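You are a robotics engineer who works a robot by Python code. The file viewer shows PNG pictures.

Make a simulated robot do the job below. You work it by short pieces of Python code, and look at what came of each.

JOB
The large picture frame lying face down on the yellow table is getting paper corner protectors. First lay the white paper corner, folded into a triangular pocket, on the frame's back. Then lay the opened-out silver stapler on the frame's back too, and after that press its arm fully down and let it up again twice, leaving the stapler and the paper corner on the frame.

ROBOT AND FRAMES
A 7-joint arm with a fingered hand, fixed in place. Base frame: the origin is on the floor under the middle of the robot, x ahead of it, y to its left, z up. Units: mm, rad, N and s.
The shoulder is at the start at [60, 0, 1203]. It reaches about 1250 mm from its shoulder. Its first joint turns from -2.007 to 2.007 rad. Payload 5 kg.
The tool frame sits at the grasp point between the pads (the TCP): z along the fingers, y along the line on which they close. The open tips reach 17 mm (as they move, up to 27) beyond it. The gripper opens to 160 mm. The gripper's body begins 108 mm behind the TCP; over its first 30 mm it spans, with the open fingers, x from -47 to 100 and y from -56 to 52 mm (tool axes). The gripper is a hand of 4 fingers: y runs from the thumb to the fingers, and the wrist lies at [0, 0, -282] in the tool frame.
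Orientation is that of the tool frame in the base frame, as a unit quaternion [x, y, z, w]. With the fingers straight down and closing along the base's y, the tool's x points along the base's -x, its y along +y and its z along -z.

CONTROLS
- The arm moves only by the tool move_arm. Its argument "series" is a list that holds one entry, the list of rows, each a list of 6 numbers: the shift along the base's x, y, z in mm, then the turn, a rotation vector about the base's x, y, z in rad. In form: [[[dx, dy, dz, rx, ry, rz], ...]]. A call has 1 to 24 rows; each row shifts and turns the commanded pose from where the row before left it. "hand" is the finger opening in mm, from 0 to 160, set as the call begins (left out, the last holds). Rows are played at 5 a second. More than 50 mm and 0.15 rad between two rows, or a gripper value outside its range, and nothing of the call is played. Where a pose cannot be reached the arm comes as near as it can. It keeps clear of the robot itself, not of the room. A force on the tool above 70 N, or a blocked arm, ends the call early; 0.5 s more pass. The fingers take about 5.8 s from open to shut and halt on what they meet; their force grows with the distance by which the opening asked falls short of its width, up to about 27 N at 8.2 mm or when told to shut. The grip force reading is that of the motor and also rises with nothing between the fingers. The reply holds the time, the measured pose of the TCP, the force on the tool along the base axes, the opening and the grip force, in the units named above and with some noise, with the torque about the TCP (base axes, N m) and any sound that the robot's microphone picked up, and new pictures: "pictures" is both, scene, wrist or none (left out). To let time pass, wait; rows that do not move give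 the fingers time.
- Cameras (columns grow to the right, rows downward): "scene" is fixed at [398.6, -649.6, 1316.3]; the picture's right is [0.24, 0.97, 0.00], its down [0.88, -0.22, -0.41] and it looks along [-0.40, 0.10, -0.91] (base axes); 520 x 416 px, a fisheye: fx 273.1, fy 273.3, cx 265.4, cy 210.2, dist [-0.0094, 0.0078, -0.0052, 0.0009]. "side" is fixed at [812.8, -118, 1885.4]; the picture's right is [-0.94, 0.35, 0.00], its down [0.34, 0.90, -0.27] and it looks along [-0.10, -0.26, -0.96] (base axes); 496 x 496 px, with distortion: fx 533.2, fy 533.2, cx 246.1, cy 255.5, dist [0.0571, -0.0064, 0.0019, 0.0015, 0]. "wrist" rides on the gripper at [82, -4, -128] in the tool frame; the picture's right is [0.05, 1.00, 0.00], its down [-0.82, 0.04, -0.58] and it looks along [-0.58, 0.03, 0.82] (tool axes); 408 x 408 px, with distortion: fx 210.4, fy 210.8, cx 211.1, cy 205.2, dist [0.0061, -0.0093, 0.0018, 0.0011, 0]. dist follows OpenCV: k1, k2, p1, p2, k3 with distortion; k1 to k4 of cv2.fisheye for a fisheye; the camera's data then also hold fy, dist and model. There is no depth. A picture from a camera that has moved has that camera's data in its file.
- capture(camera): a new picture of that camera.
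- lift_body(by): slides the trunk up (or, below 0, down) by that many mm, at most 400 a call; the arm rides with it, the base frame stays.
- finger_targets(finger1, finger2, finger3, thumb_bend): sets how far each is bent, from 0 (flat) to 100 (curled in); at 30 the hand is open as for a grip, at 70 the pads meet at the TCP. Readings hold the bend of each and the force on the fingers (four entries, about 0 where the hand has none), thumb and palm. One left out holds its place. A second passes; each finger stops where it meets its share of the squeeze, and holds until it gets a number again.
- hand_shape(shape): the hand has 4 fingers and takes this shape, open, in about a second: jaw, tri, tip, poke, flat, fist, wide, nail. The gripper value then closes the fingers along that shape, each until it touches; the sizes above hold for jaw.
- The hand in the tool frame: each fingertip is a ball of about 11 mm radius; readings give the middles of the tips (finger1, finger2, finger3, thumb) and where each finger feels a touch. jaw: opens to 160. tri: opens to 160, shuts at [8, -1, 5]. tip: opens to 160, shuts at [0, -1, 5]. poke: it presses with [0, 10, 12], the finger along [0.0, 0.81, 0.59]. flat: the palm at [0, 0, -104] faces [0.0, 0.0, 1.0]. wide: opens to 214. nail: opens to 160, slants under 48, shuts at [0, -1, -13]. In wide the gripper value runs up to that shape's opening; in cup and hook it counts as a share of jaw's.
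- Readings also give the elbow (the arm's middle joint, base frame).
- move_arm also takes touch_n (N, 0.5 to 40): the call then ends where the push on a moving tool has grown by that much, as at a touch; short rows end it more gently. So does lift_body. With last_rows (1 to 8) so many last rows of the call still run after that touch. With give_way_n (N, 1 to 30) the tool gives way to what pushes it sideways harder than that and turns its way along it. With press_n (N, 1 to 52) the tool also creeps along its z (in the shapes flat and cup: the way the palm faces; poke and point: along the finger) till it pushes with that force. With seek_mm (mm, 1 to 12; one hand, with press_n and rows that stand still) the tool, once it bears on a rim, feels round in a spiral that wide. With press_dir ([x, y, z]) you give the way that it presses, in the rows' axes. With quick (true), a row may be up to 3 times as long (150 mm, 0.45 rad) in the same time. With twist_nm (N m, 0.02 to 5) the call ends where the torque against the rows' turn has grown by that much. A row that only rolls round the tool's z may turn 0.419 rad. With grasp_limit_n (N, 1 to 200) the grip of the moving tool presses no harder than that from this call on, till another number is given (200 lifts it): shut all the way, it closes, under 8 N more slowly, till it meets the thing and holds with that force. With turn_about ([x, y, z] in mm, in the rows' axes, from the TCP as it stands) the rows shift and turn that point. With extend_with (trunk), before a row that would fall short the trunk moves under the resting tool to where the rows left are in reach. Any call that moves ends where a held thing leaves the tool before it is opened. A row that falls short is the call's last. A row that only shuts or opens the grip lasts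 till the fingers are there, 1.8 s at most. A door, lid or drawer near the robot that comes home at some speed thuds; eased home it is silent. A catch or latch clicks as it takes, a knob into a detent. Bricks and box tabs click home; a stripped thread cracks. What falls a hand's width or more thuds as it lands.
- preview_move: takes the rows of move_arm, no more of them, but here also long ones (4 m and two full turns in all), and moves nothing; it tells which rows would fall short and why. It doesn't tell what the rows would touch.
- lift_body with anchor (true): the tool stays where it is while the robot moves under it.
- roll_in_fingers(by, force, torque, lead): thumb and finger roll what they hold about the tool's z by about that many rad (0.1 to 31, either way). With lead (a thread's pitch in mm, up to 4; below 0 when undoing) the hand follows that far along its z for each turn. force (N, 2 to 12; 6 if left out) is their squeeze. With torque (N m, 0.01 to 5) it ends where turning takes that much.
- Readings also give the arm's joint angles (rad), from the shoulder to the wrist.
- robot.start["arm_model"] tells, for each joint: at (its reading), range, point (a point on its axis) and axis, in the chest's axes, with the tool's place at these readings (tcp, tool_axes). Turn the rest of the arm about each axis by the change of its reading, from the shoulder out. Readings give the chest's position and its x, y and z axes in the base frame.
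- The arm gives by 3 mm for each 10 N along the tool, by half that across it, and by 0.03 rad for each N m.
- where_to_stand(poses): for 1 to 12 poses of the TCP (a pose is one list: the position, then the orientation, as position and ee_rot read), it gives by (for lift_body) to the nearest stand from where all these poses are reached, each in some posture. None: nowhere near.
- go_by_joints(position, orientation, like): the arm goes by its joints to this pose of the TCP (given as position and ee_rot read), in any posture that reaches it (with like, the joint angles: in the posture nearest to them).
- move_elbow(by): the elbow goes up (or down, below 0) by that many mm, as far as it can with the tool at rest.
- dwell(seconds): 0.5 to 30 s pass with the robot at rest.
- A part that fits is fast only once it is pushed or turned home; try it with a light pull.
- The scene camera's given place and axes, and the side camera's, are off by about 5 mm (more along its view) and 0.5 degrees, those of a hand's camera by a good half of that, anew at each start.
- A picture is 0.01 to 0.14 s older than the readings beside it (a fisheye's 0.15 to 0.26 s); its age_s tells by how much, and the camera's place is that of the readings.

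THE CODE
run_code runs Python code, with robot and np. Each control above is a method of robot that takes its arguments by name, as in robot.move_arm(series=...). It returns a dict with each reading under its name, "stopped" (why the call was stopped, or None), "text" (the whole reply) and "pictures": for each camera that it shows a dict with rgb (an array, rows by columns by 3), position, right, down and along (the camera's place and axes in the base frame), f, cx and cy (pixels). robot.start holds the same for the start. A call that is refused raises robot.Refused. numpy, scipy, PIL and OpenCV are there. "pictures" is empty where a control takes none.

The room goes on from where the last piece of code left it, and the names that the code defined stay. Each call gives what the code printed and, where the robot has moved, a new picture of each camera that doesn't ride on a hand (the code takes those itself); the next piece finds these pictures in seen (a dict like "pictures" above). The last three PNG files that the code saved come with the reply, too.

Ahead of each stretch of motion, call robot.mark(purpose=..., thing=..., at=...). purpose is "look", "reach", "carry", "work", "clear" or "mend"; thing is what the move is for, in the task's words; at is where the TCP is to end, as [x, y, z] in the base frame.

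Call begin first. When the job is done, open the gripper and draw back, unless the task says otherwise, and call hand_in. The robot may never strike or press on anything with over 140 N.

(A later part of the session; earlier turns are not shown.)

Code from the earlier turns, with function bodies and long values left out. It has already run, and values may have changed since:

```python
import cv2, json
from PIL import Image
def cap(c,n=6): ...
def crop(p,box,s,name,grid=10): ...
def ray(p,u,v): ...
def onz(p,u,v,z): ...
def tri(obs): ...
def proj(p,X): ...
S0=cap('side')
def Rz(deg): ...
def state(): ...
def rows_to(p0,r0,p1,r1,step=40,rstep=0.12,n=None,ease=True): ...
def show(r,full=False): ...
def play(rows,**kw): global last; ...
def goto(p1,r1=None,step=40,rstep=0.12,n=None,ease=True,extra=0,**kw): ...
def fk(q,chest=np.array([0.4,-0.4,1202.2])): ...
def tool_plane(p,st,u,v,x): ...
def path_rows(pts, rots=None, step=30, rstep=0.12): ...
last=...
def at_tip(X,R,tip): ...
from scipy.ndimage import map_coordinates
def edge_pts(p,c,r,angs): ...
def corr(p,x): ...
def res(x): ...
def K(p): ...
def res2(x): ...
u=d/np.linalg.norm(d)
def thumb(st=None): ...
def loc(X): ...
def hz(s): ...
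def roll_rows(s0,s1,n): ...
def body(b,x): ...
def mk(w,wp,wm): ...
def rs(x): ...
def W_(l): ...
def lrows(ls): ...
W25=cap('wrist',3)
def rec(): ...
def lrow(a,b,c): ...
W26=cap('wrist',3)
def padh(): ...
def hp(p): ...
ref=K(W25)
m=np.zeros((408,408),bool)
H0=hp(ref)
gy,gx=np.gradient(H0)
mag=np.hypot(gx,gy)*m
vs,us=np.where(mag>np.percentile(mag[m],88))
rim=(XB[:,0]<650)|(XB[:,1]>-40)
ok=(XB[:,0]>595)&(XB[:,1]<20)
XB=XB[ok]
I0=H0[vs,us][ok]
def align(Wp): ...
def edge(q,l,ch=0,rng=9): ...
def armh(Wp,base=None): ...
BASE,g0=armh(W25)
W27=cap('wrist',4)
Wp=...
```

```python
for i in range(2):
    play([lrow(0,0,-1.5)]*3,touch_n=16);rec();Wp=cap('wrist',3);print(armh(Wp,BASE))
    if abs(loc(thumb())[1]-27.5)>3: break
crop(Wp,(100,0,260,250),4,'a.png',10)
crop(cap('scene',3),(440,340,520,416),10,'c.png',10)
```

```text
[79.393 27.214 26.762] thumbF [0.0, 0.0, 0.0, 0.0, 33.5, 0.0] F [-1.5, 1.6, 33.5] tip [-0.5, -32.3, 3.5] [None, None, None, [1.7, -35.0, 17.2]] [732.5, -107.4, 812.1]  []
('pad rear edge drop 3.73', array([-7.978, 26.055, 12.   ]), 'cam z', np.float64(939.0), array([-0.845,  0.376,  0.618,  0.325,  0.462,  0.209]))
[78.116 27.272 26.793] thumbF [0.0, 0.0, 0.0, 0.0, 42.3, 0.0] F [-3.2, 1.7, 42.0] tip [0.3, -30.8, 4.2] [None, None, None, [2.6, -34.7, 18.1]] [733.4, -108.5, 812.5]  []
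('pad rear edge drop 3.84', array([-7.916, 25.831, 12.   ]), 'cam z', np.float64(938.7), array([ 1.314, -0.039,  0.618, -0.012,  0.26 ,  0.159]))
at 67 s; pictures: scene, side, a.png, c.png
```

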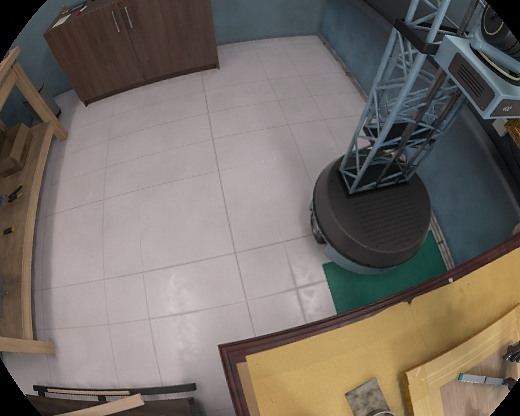

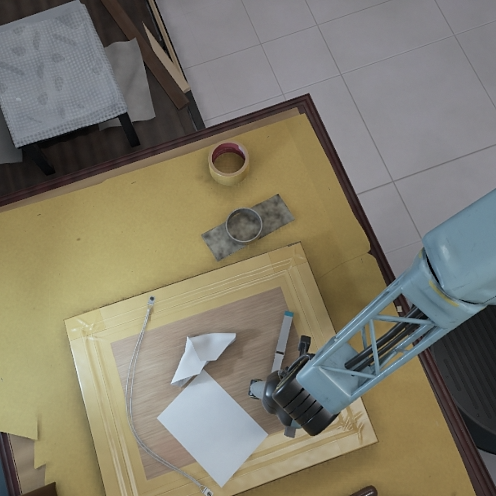

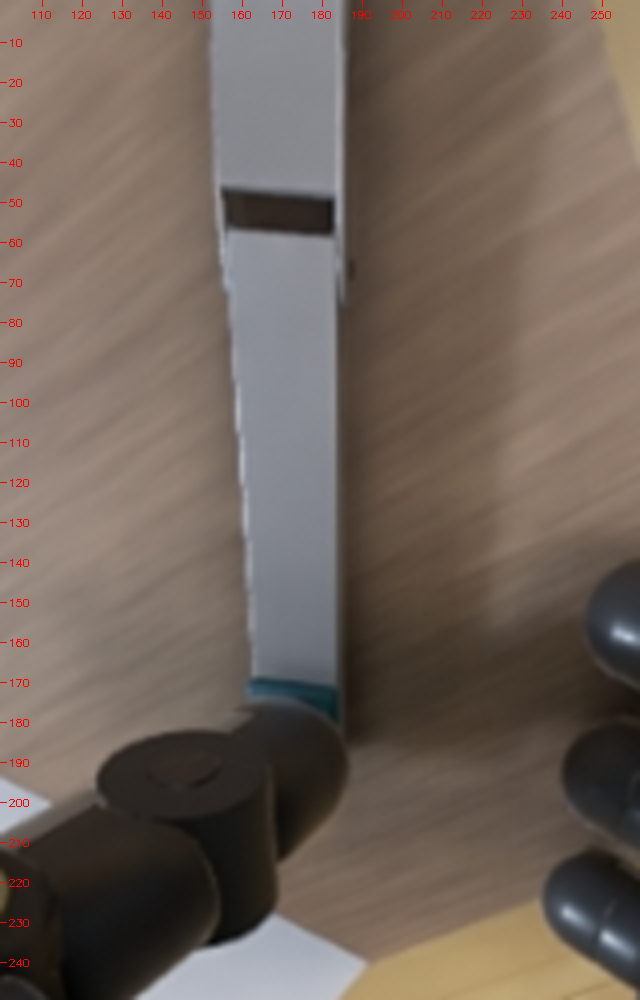

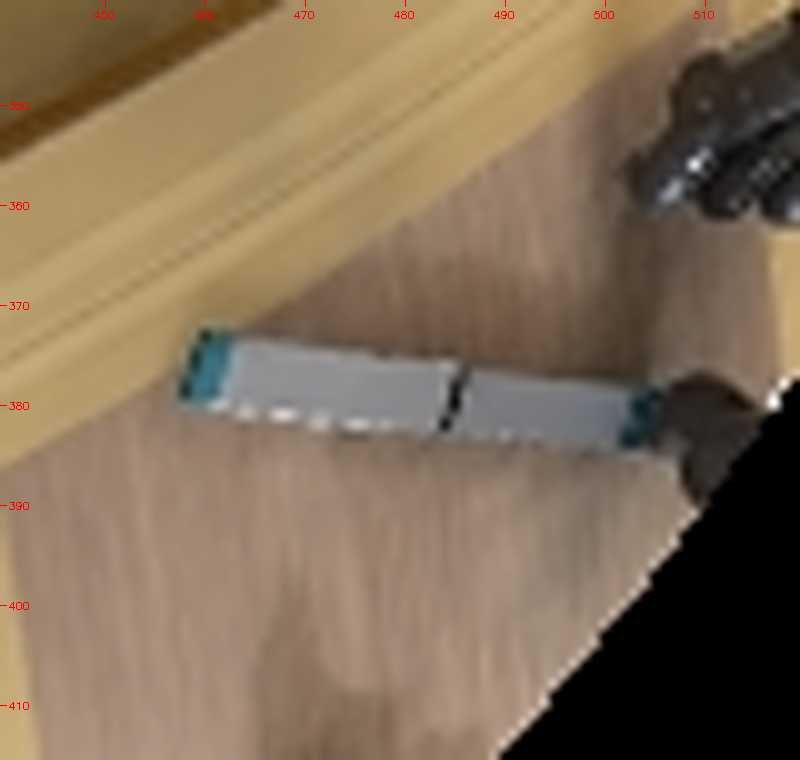

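```python
robot.mark(purpose='work',thing="stapler's arm",at=[732,-108,829])
play([lrow(0,0,d) for d in (3,5,5,5,5,5,5,3)]);rec()
Wup=cap('wrist',3);print(armh(Wup,BASE))
crop(Wup,(100,0,260,250),4,'a.png',10)
```

```text
[75.41  28.291 41.229] thumbF [0.0, 0.0, 0.0, 0.0, 0.0, 0.0] F [-0.2, -0.2, -0.2] tip [0.7, -31.9, 4.9] None [730.5, -109.3, 829.3]  []
('pad rear edge drop -0.44', array([-8.035, 25.986, 12.   ]), 'cam z', np.float64(955.9), array([ 1.286, -0.211,  0.604,  0.184, -0.057,  0.191]))
at 69 s; pictures: scene, side, a.png
```

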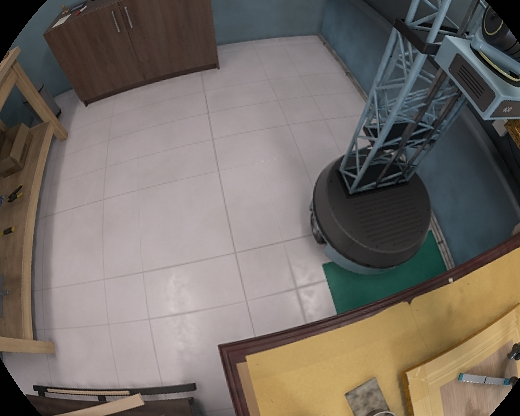

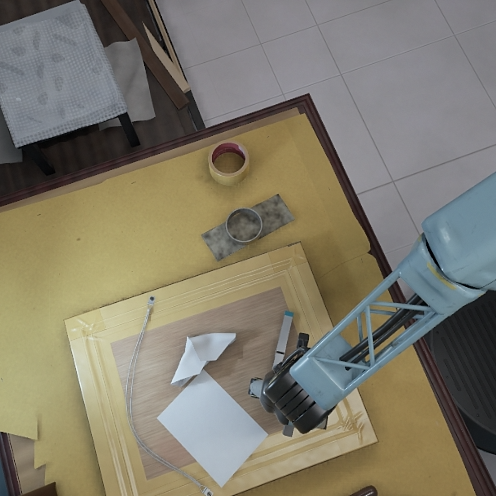

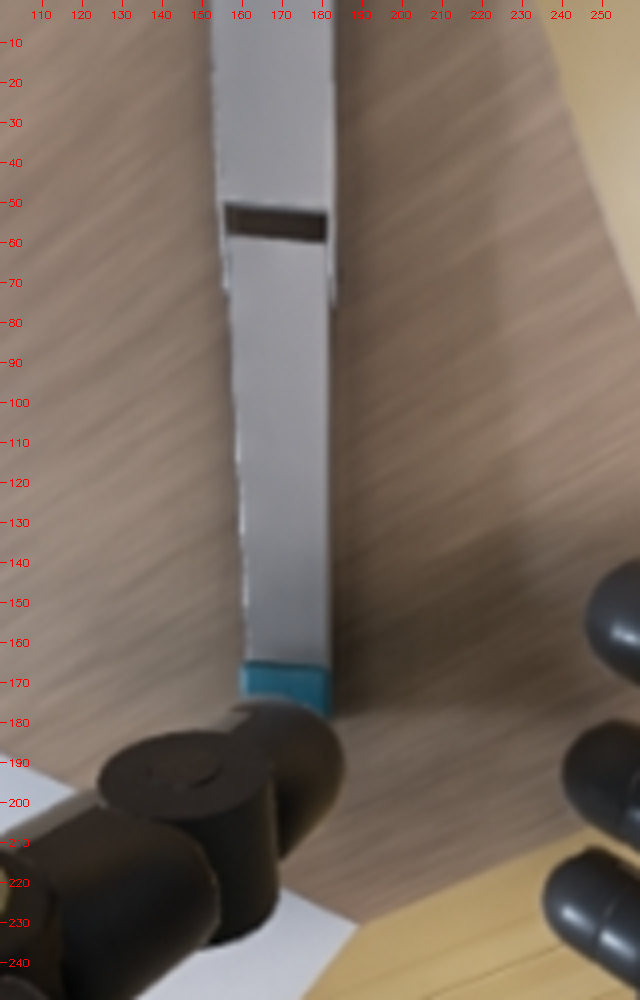

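```python
robot.mark(purpose='work',thing="stapler's arm",at=[732,-108,812])
play([lrow(0,0,-d) for d in (3,4,4,4,4,4,4,4,3,2.5,1.5)]+[[0]*6]);rec()
Wdn=cap('wrist',3);print(armh(Wdn,BASE))
crop(Wdn,(100,0,260,250),4,'a.png',10)
```

```text
[76.987 28.334 28.373] thumbF [0.0, 0.0, 0.0, 0.1, 48.7, 0.1] F [-3.6, 0.4, 48.6] tip [0.5, -28.8, 3.0] [None, None, None, [0.9, -31.5, 18.8]] [733.7, -109.8, 812.9]  []
('pad rear edge drop 4.03', array([-7.777, 25.878, 12.   ]), 'cam z', np.float64(938.4), array([ 0.145, -0.271,  0.487, -0.227,  0.462,  0.313]))
at 72 s; pictures: scene, side, a.png
```

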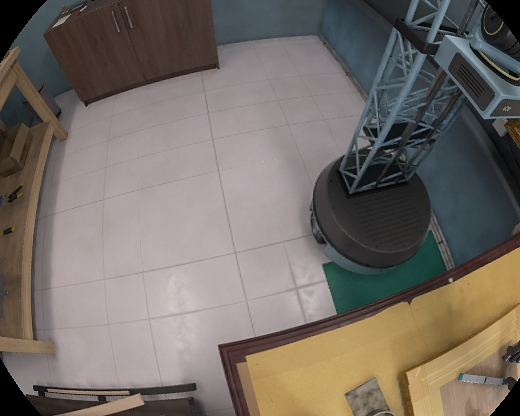

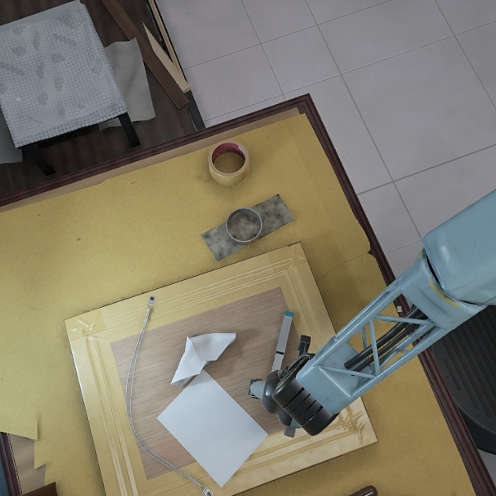

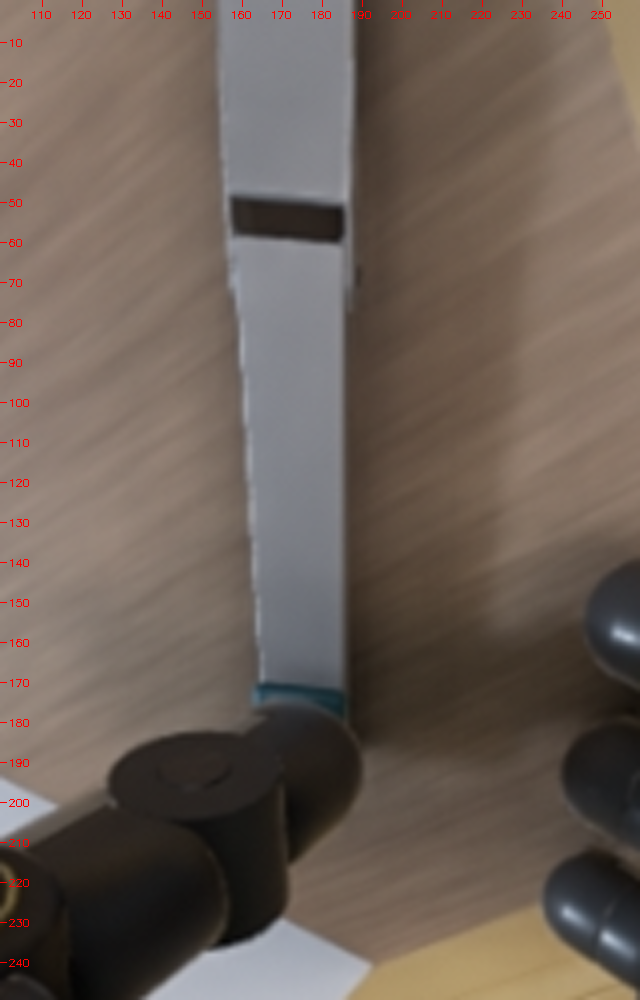

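```python
robot.mark(purpose='work',thing="stapler's arm",at=[732,-108,840])
play([lrow(0,0,d) for d in (3,5,5,5,5,5,6,7,8)]);rec()
print(armh(cap('wrist',2),BASE))
p,R=state();E=np.array([560,-150,980.])
robot.mark(purpose='clear',thing='opened-out silver stapler',at=list(E))
show(play(path_rows([p,p+[-8,-2,50],E],step=36),hand=160,grasp_limit_n=200))
SF=cap('side',4);WF=cap('wrist',3);CF=cap('scene',3)
crop(SF,(140,280,340,440),5,'a.png',20)
Image.fromarray(np.hstack([S0['rgb'],SF['rgb']])).resize((1488,744)).save('b.png')
crop(WF,(0,0,408,408),2.2,'c.png',0)
```

```text
[75.519 28.756 53.37 ] thumbF [0.0, 0.0, 0.0, 0.0, 0.0, 0.0] F [0.6, -0.8, 0.7] tip [0.5, -32.8, 3.9] None [729.3, -108.6, 840.3]  []
('pad rear edge drop -0.34', array([-7.515, 25.994, 12.   ]), 'cam z', np.float64(966.6), array([-0.366, -1.276, -0.608, -0.13 , -0.099,  0.192]))
{'time_s': 76.7, 'position': [561.0, -151.9, 976.9], 'ee_rot': [-0.471, 0.882, 0.0, 0.0], 'contact_force': [0.8, 0.3, -0.1], 'wrist_torque': [0.0, -0.02, -0.03], 'gripper_width': 159.6, 'grasp_force': 0.0, 'finger forces': [0.0, 0.0, 0.0, 0.0, 0.0, 0.1], 'fingertips': [[30.7, 91.4, 6.3], [0.1, 90.1, 7.1], [-30.4, 90.2, 5.8], [0.1, -92.8, 4.1]], 'joint angles': [0.85, 0.534, 0.663, 2.171, -0.576, 0.614, -2.321], 'stopped': None}
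at 77 s; pictures: scene, side, a.png, b.png, c.png
```

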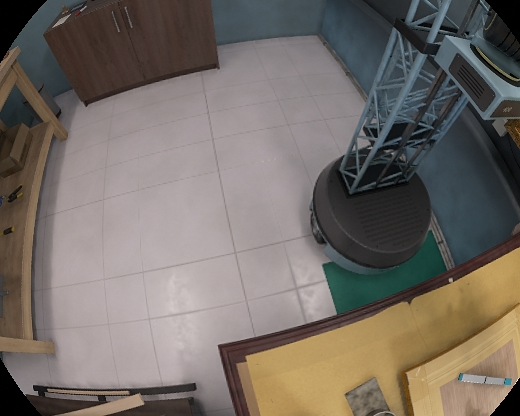

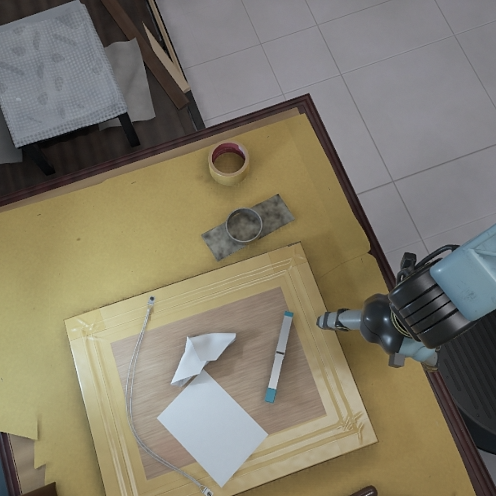

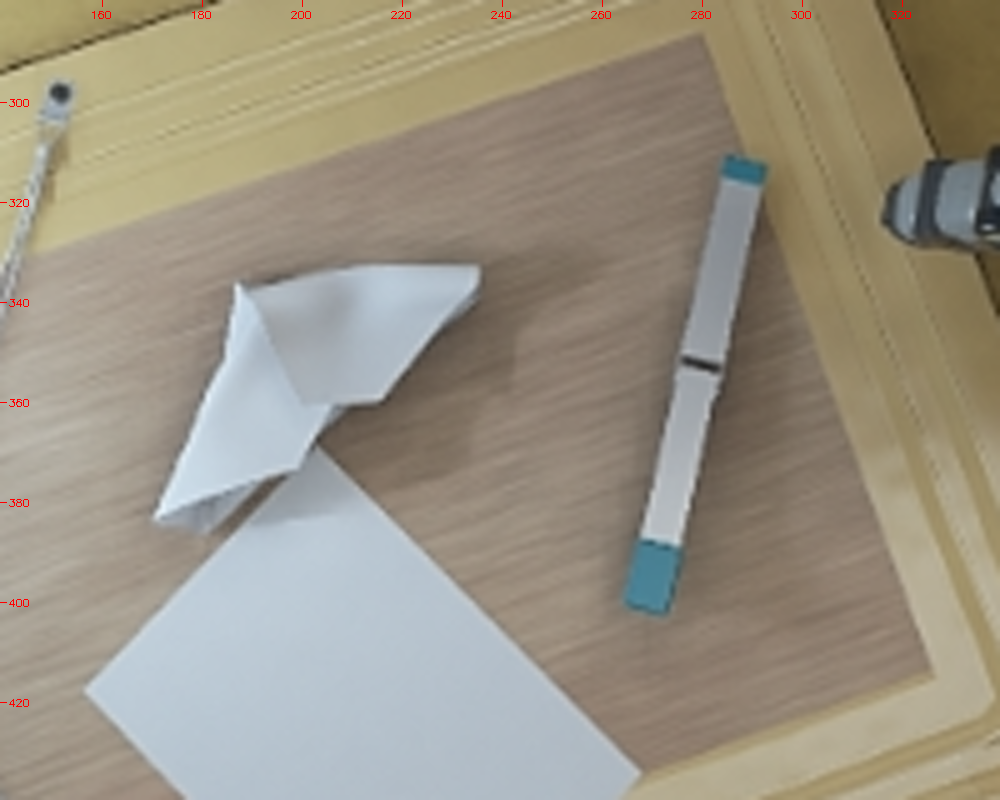

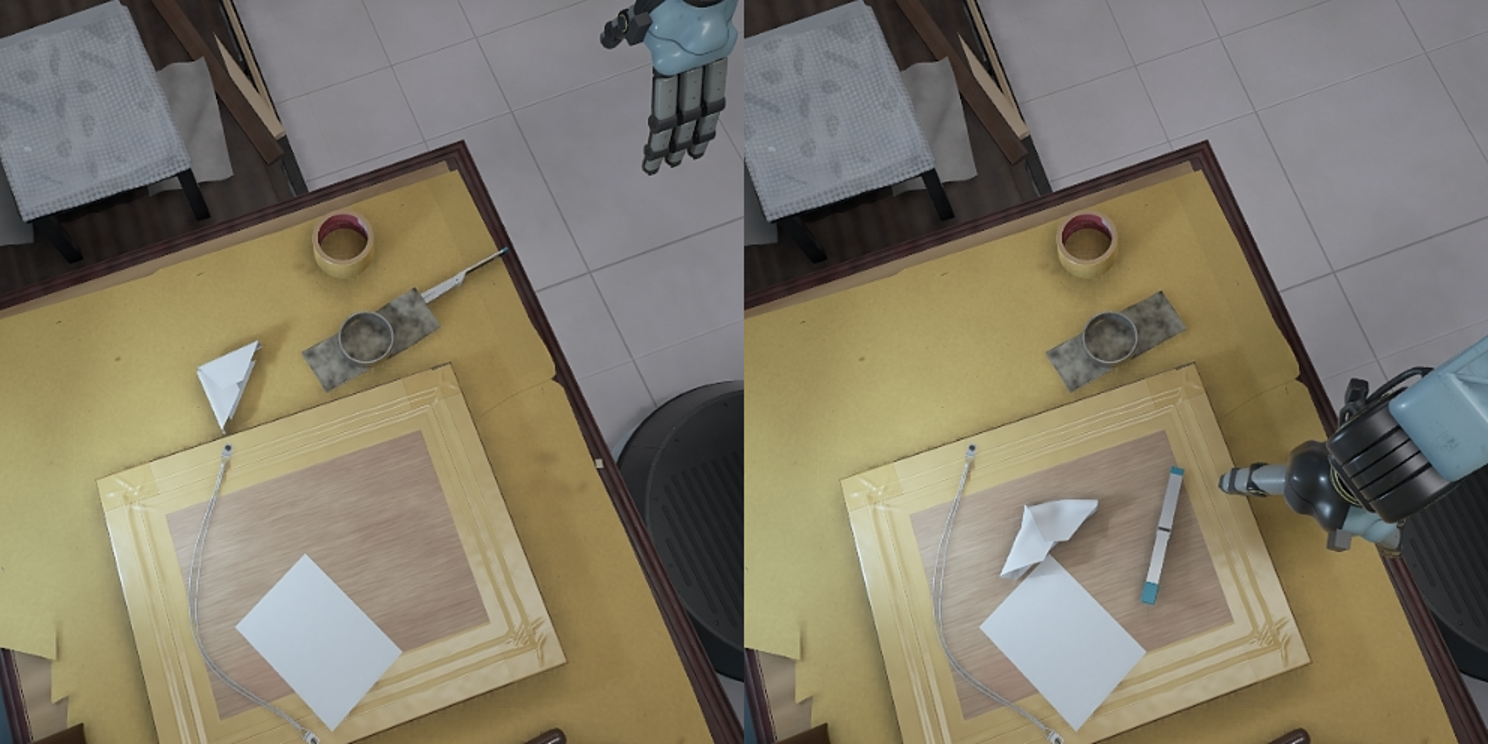

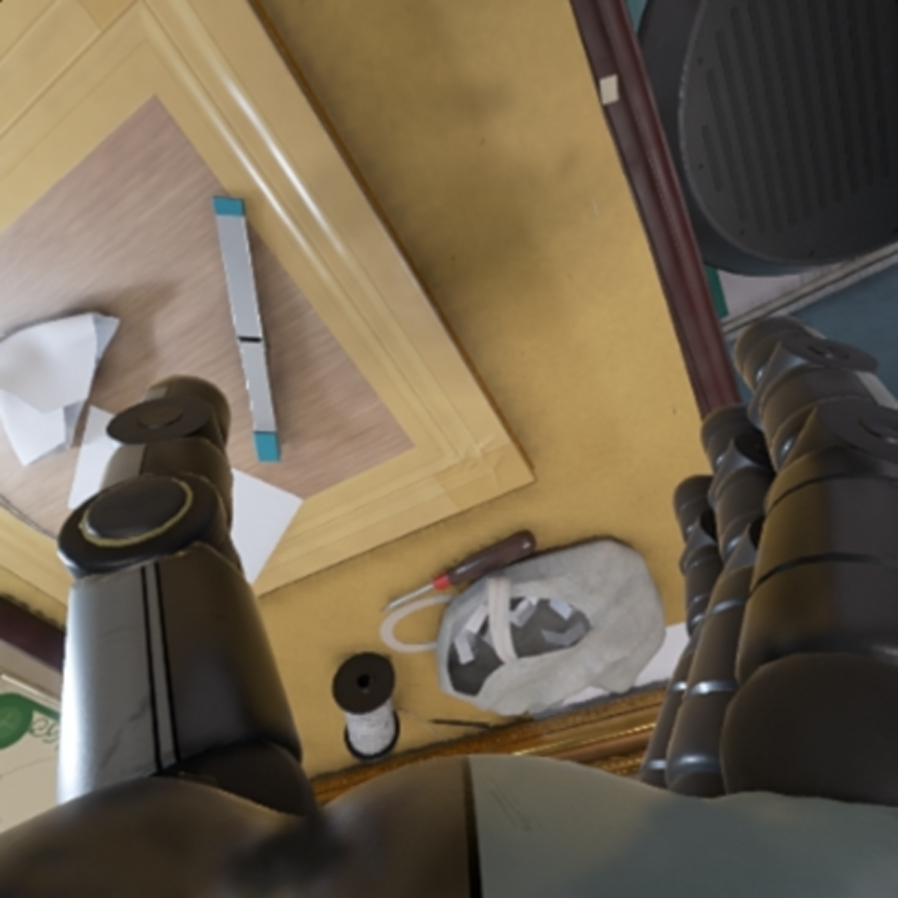

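Request:
hand_in()

```text
Handed in.
```

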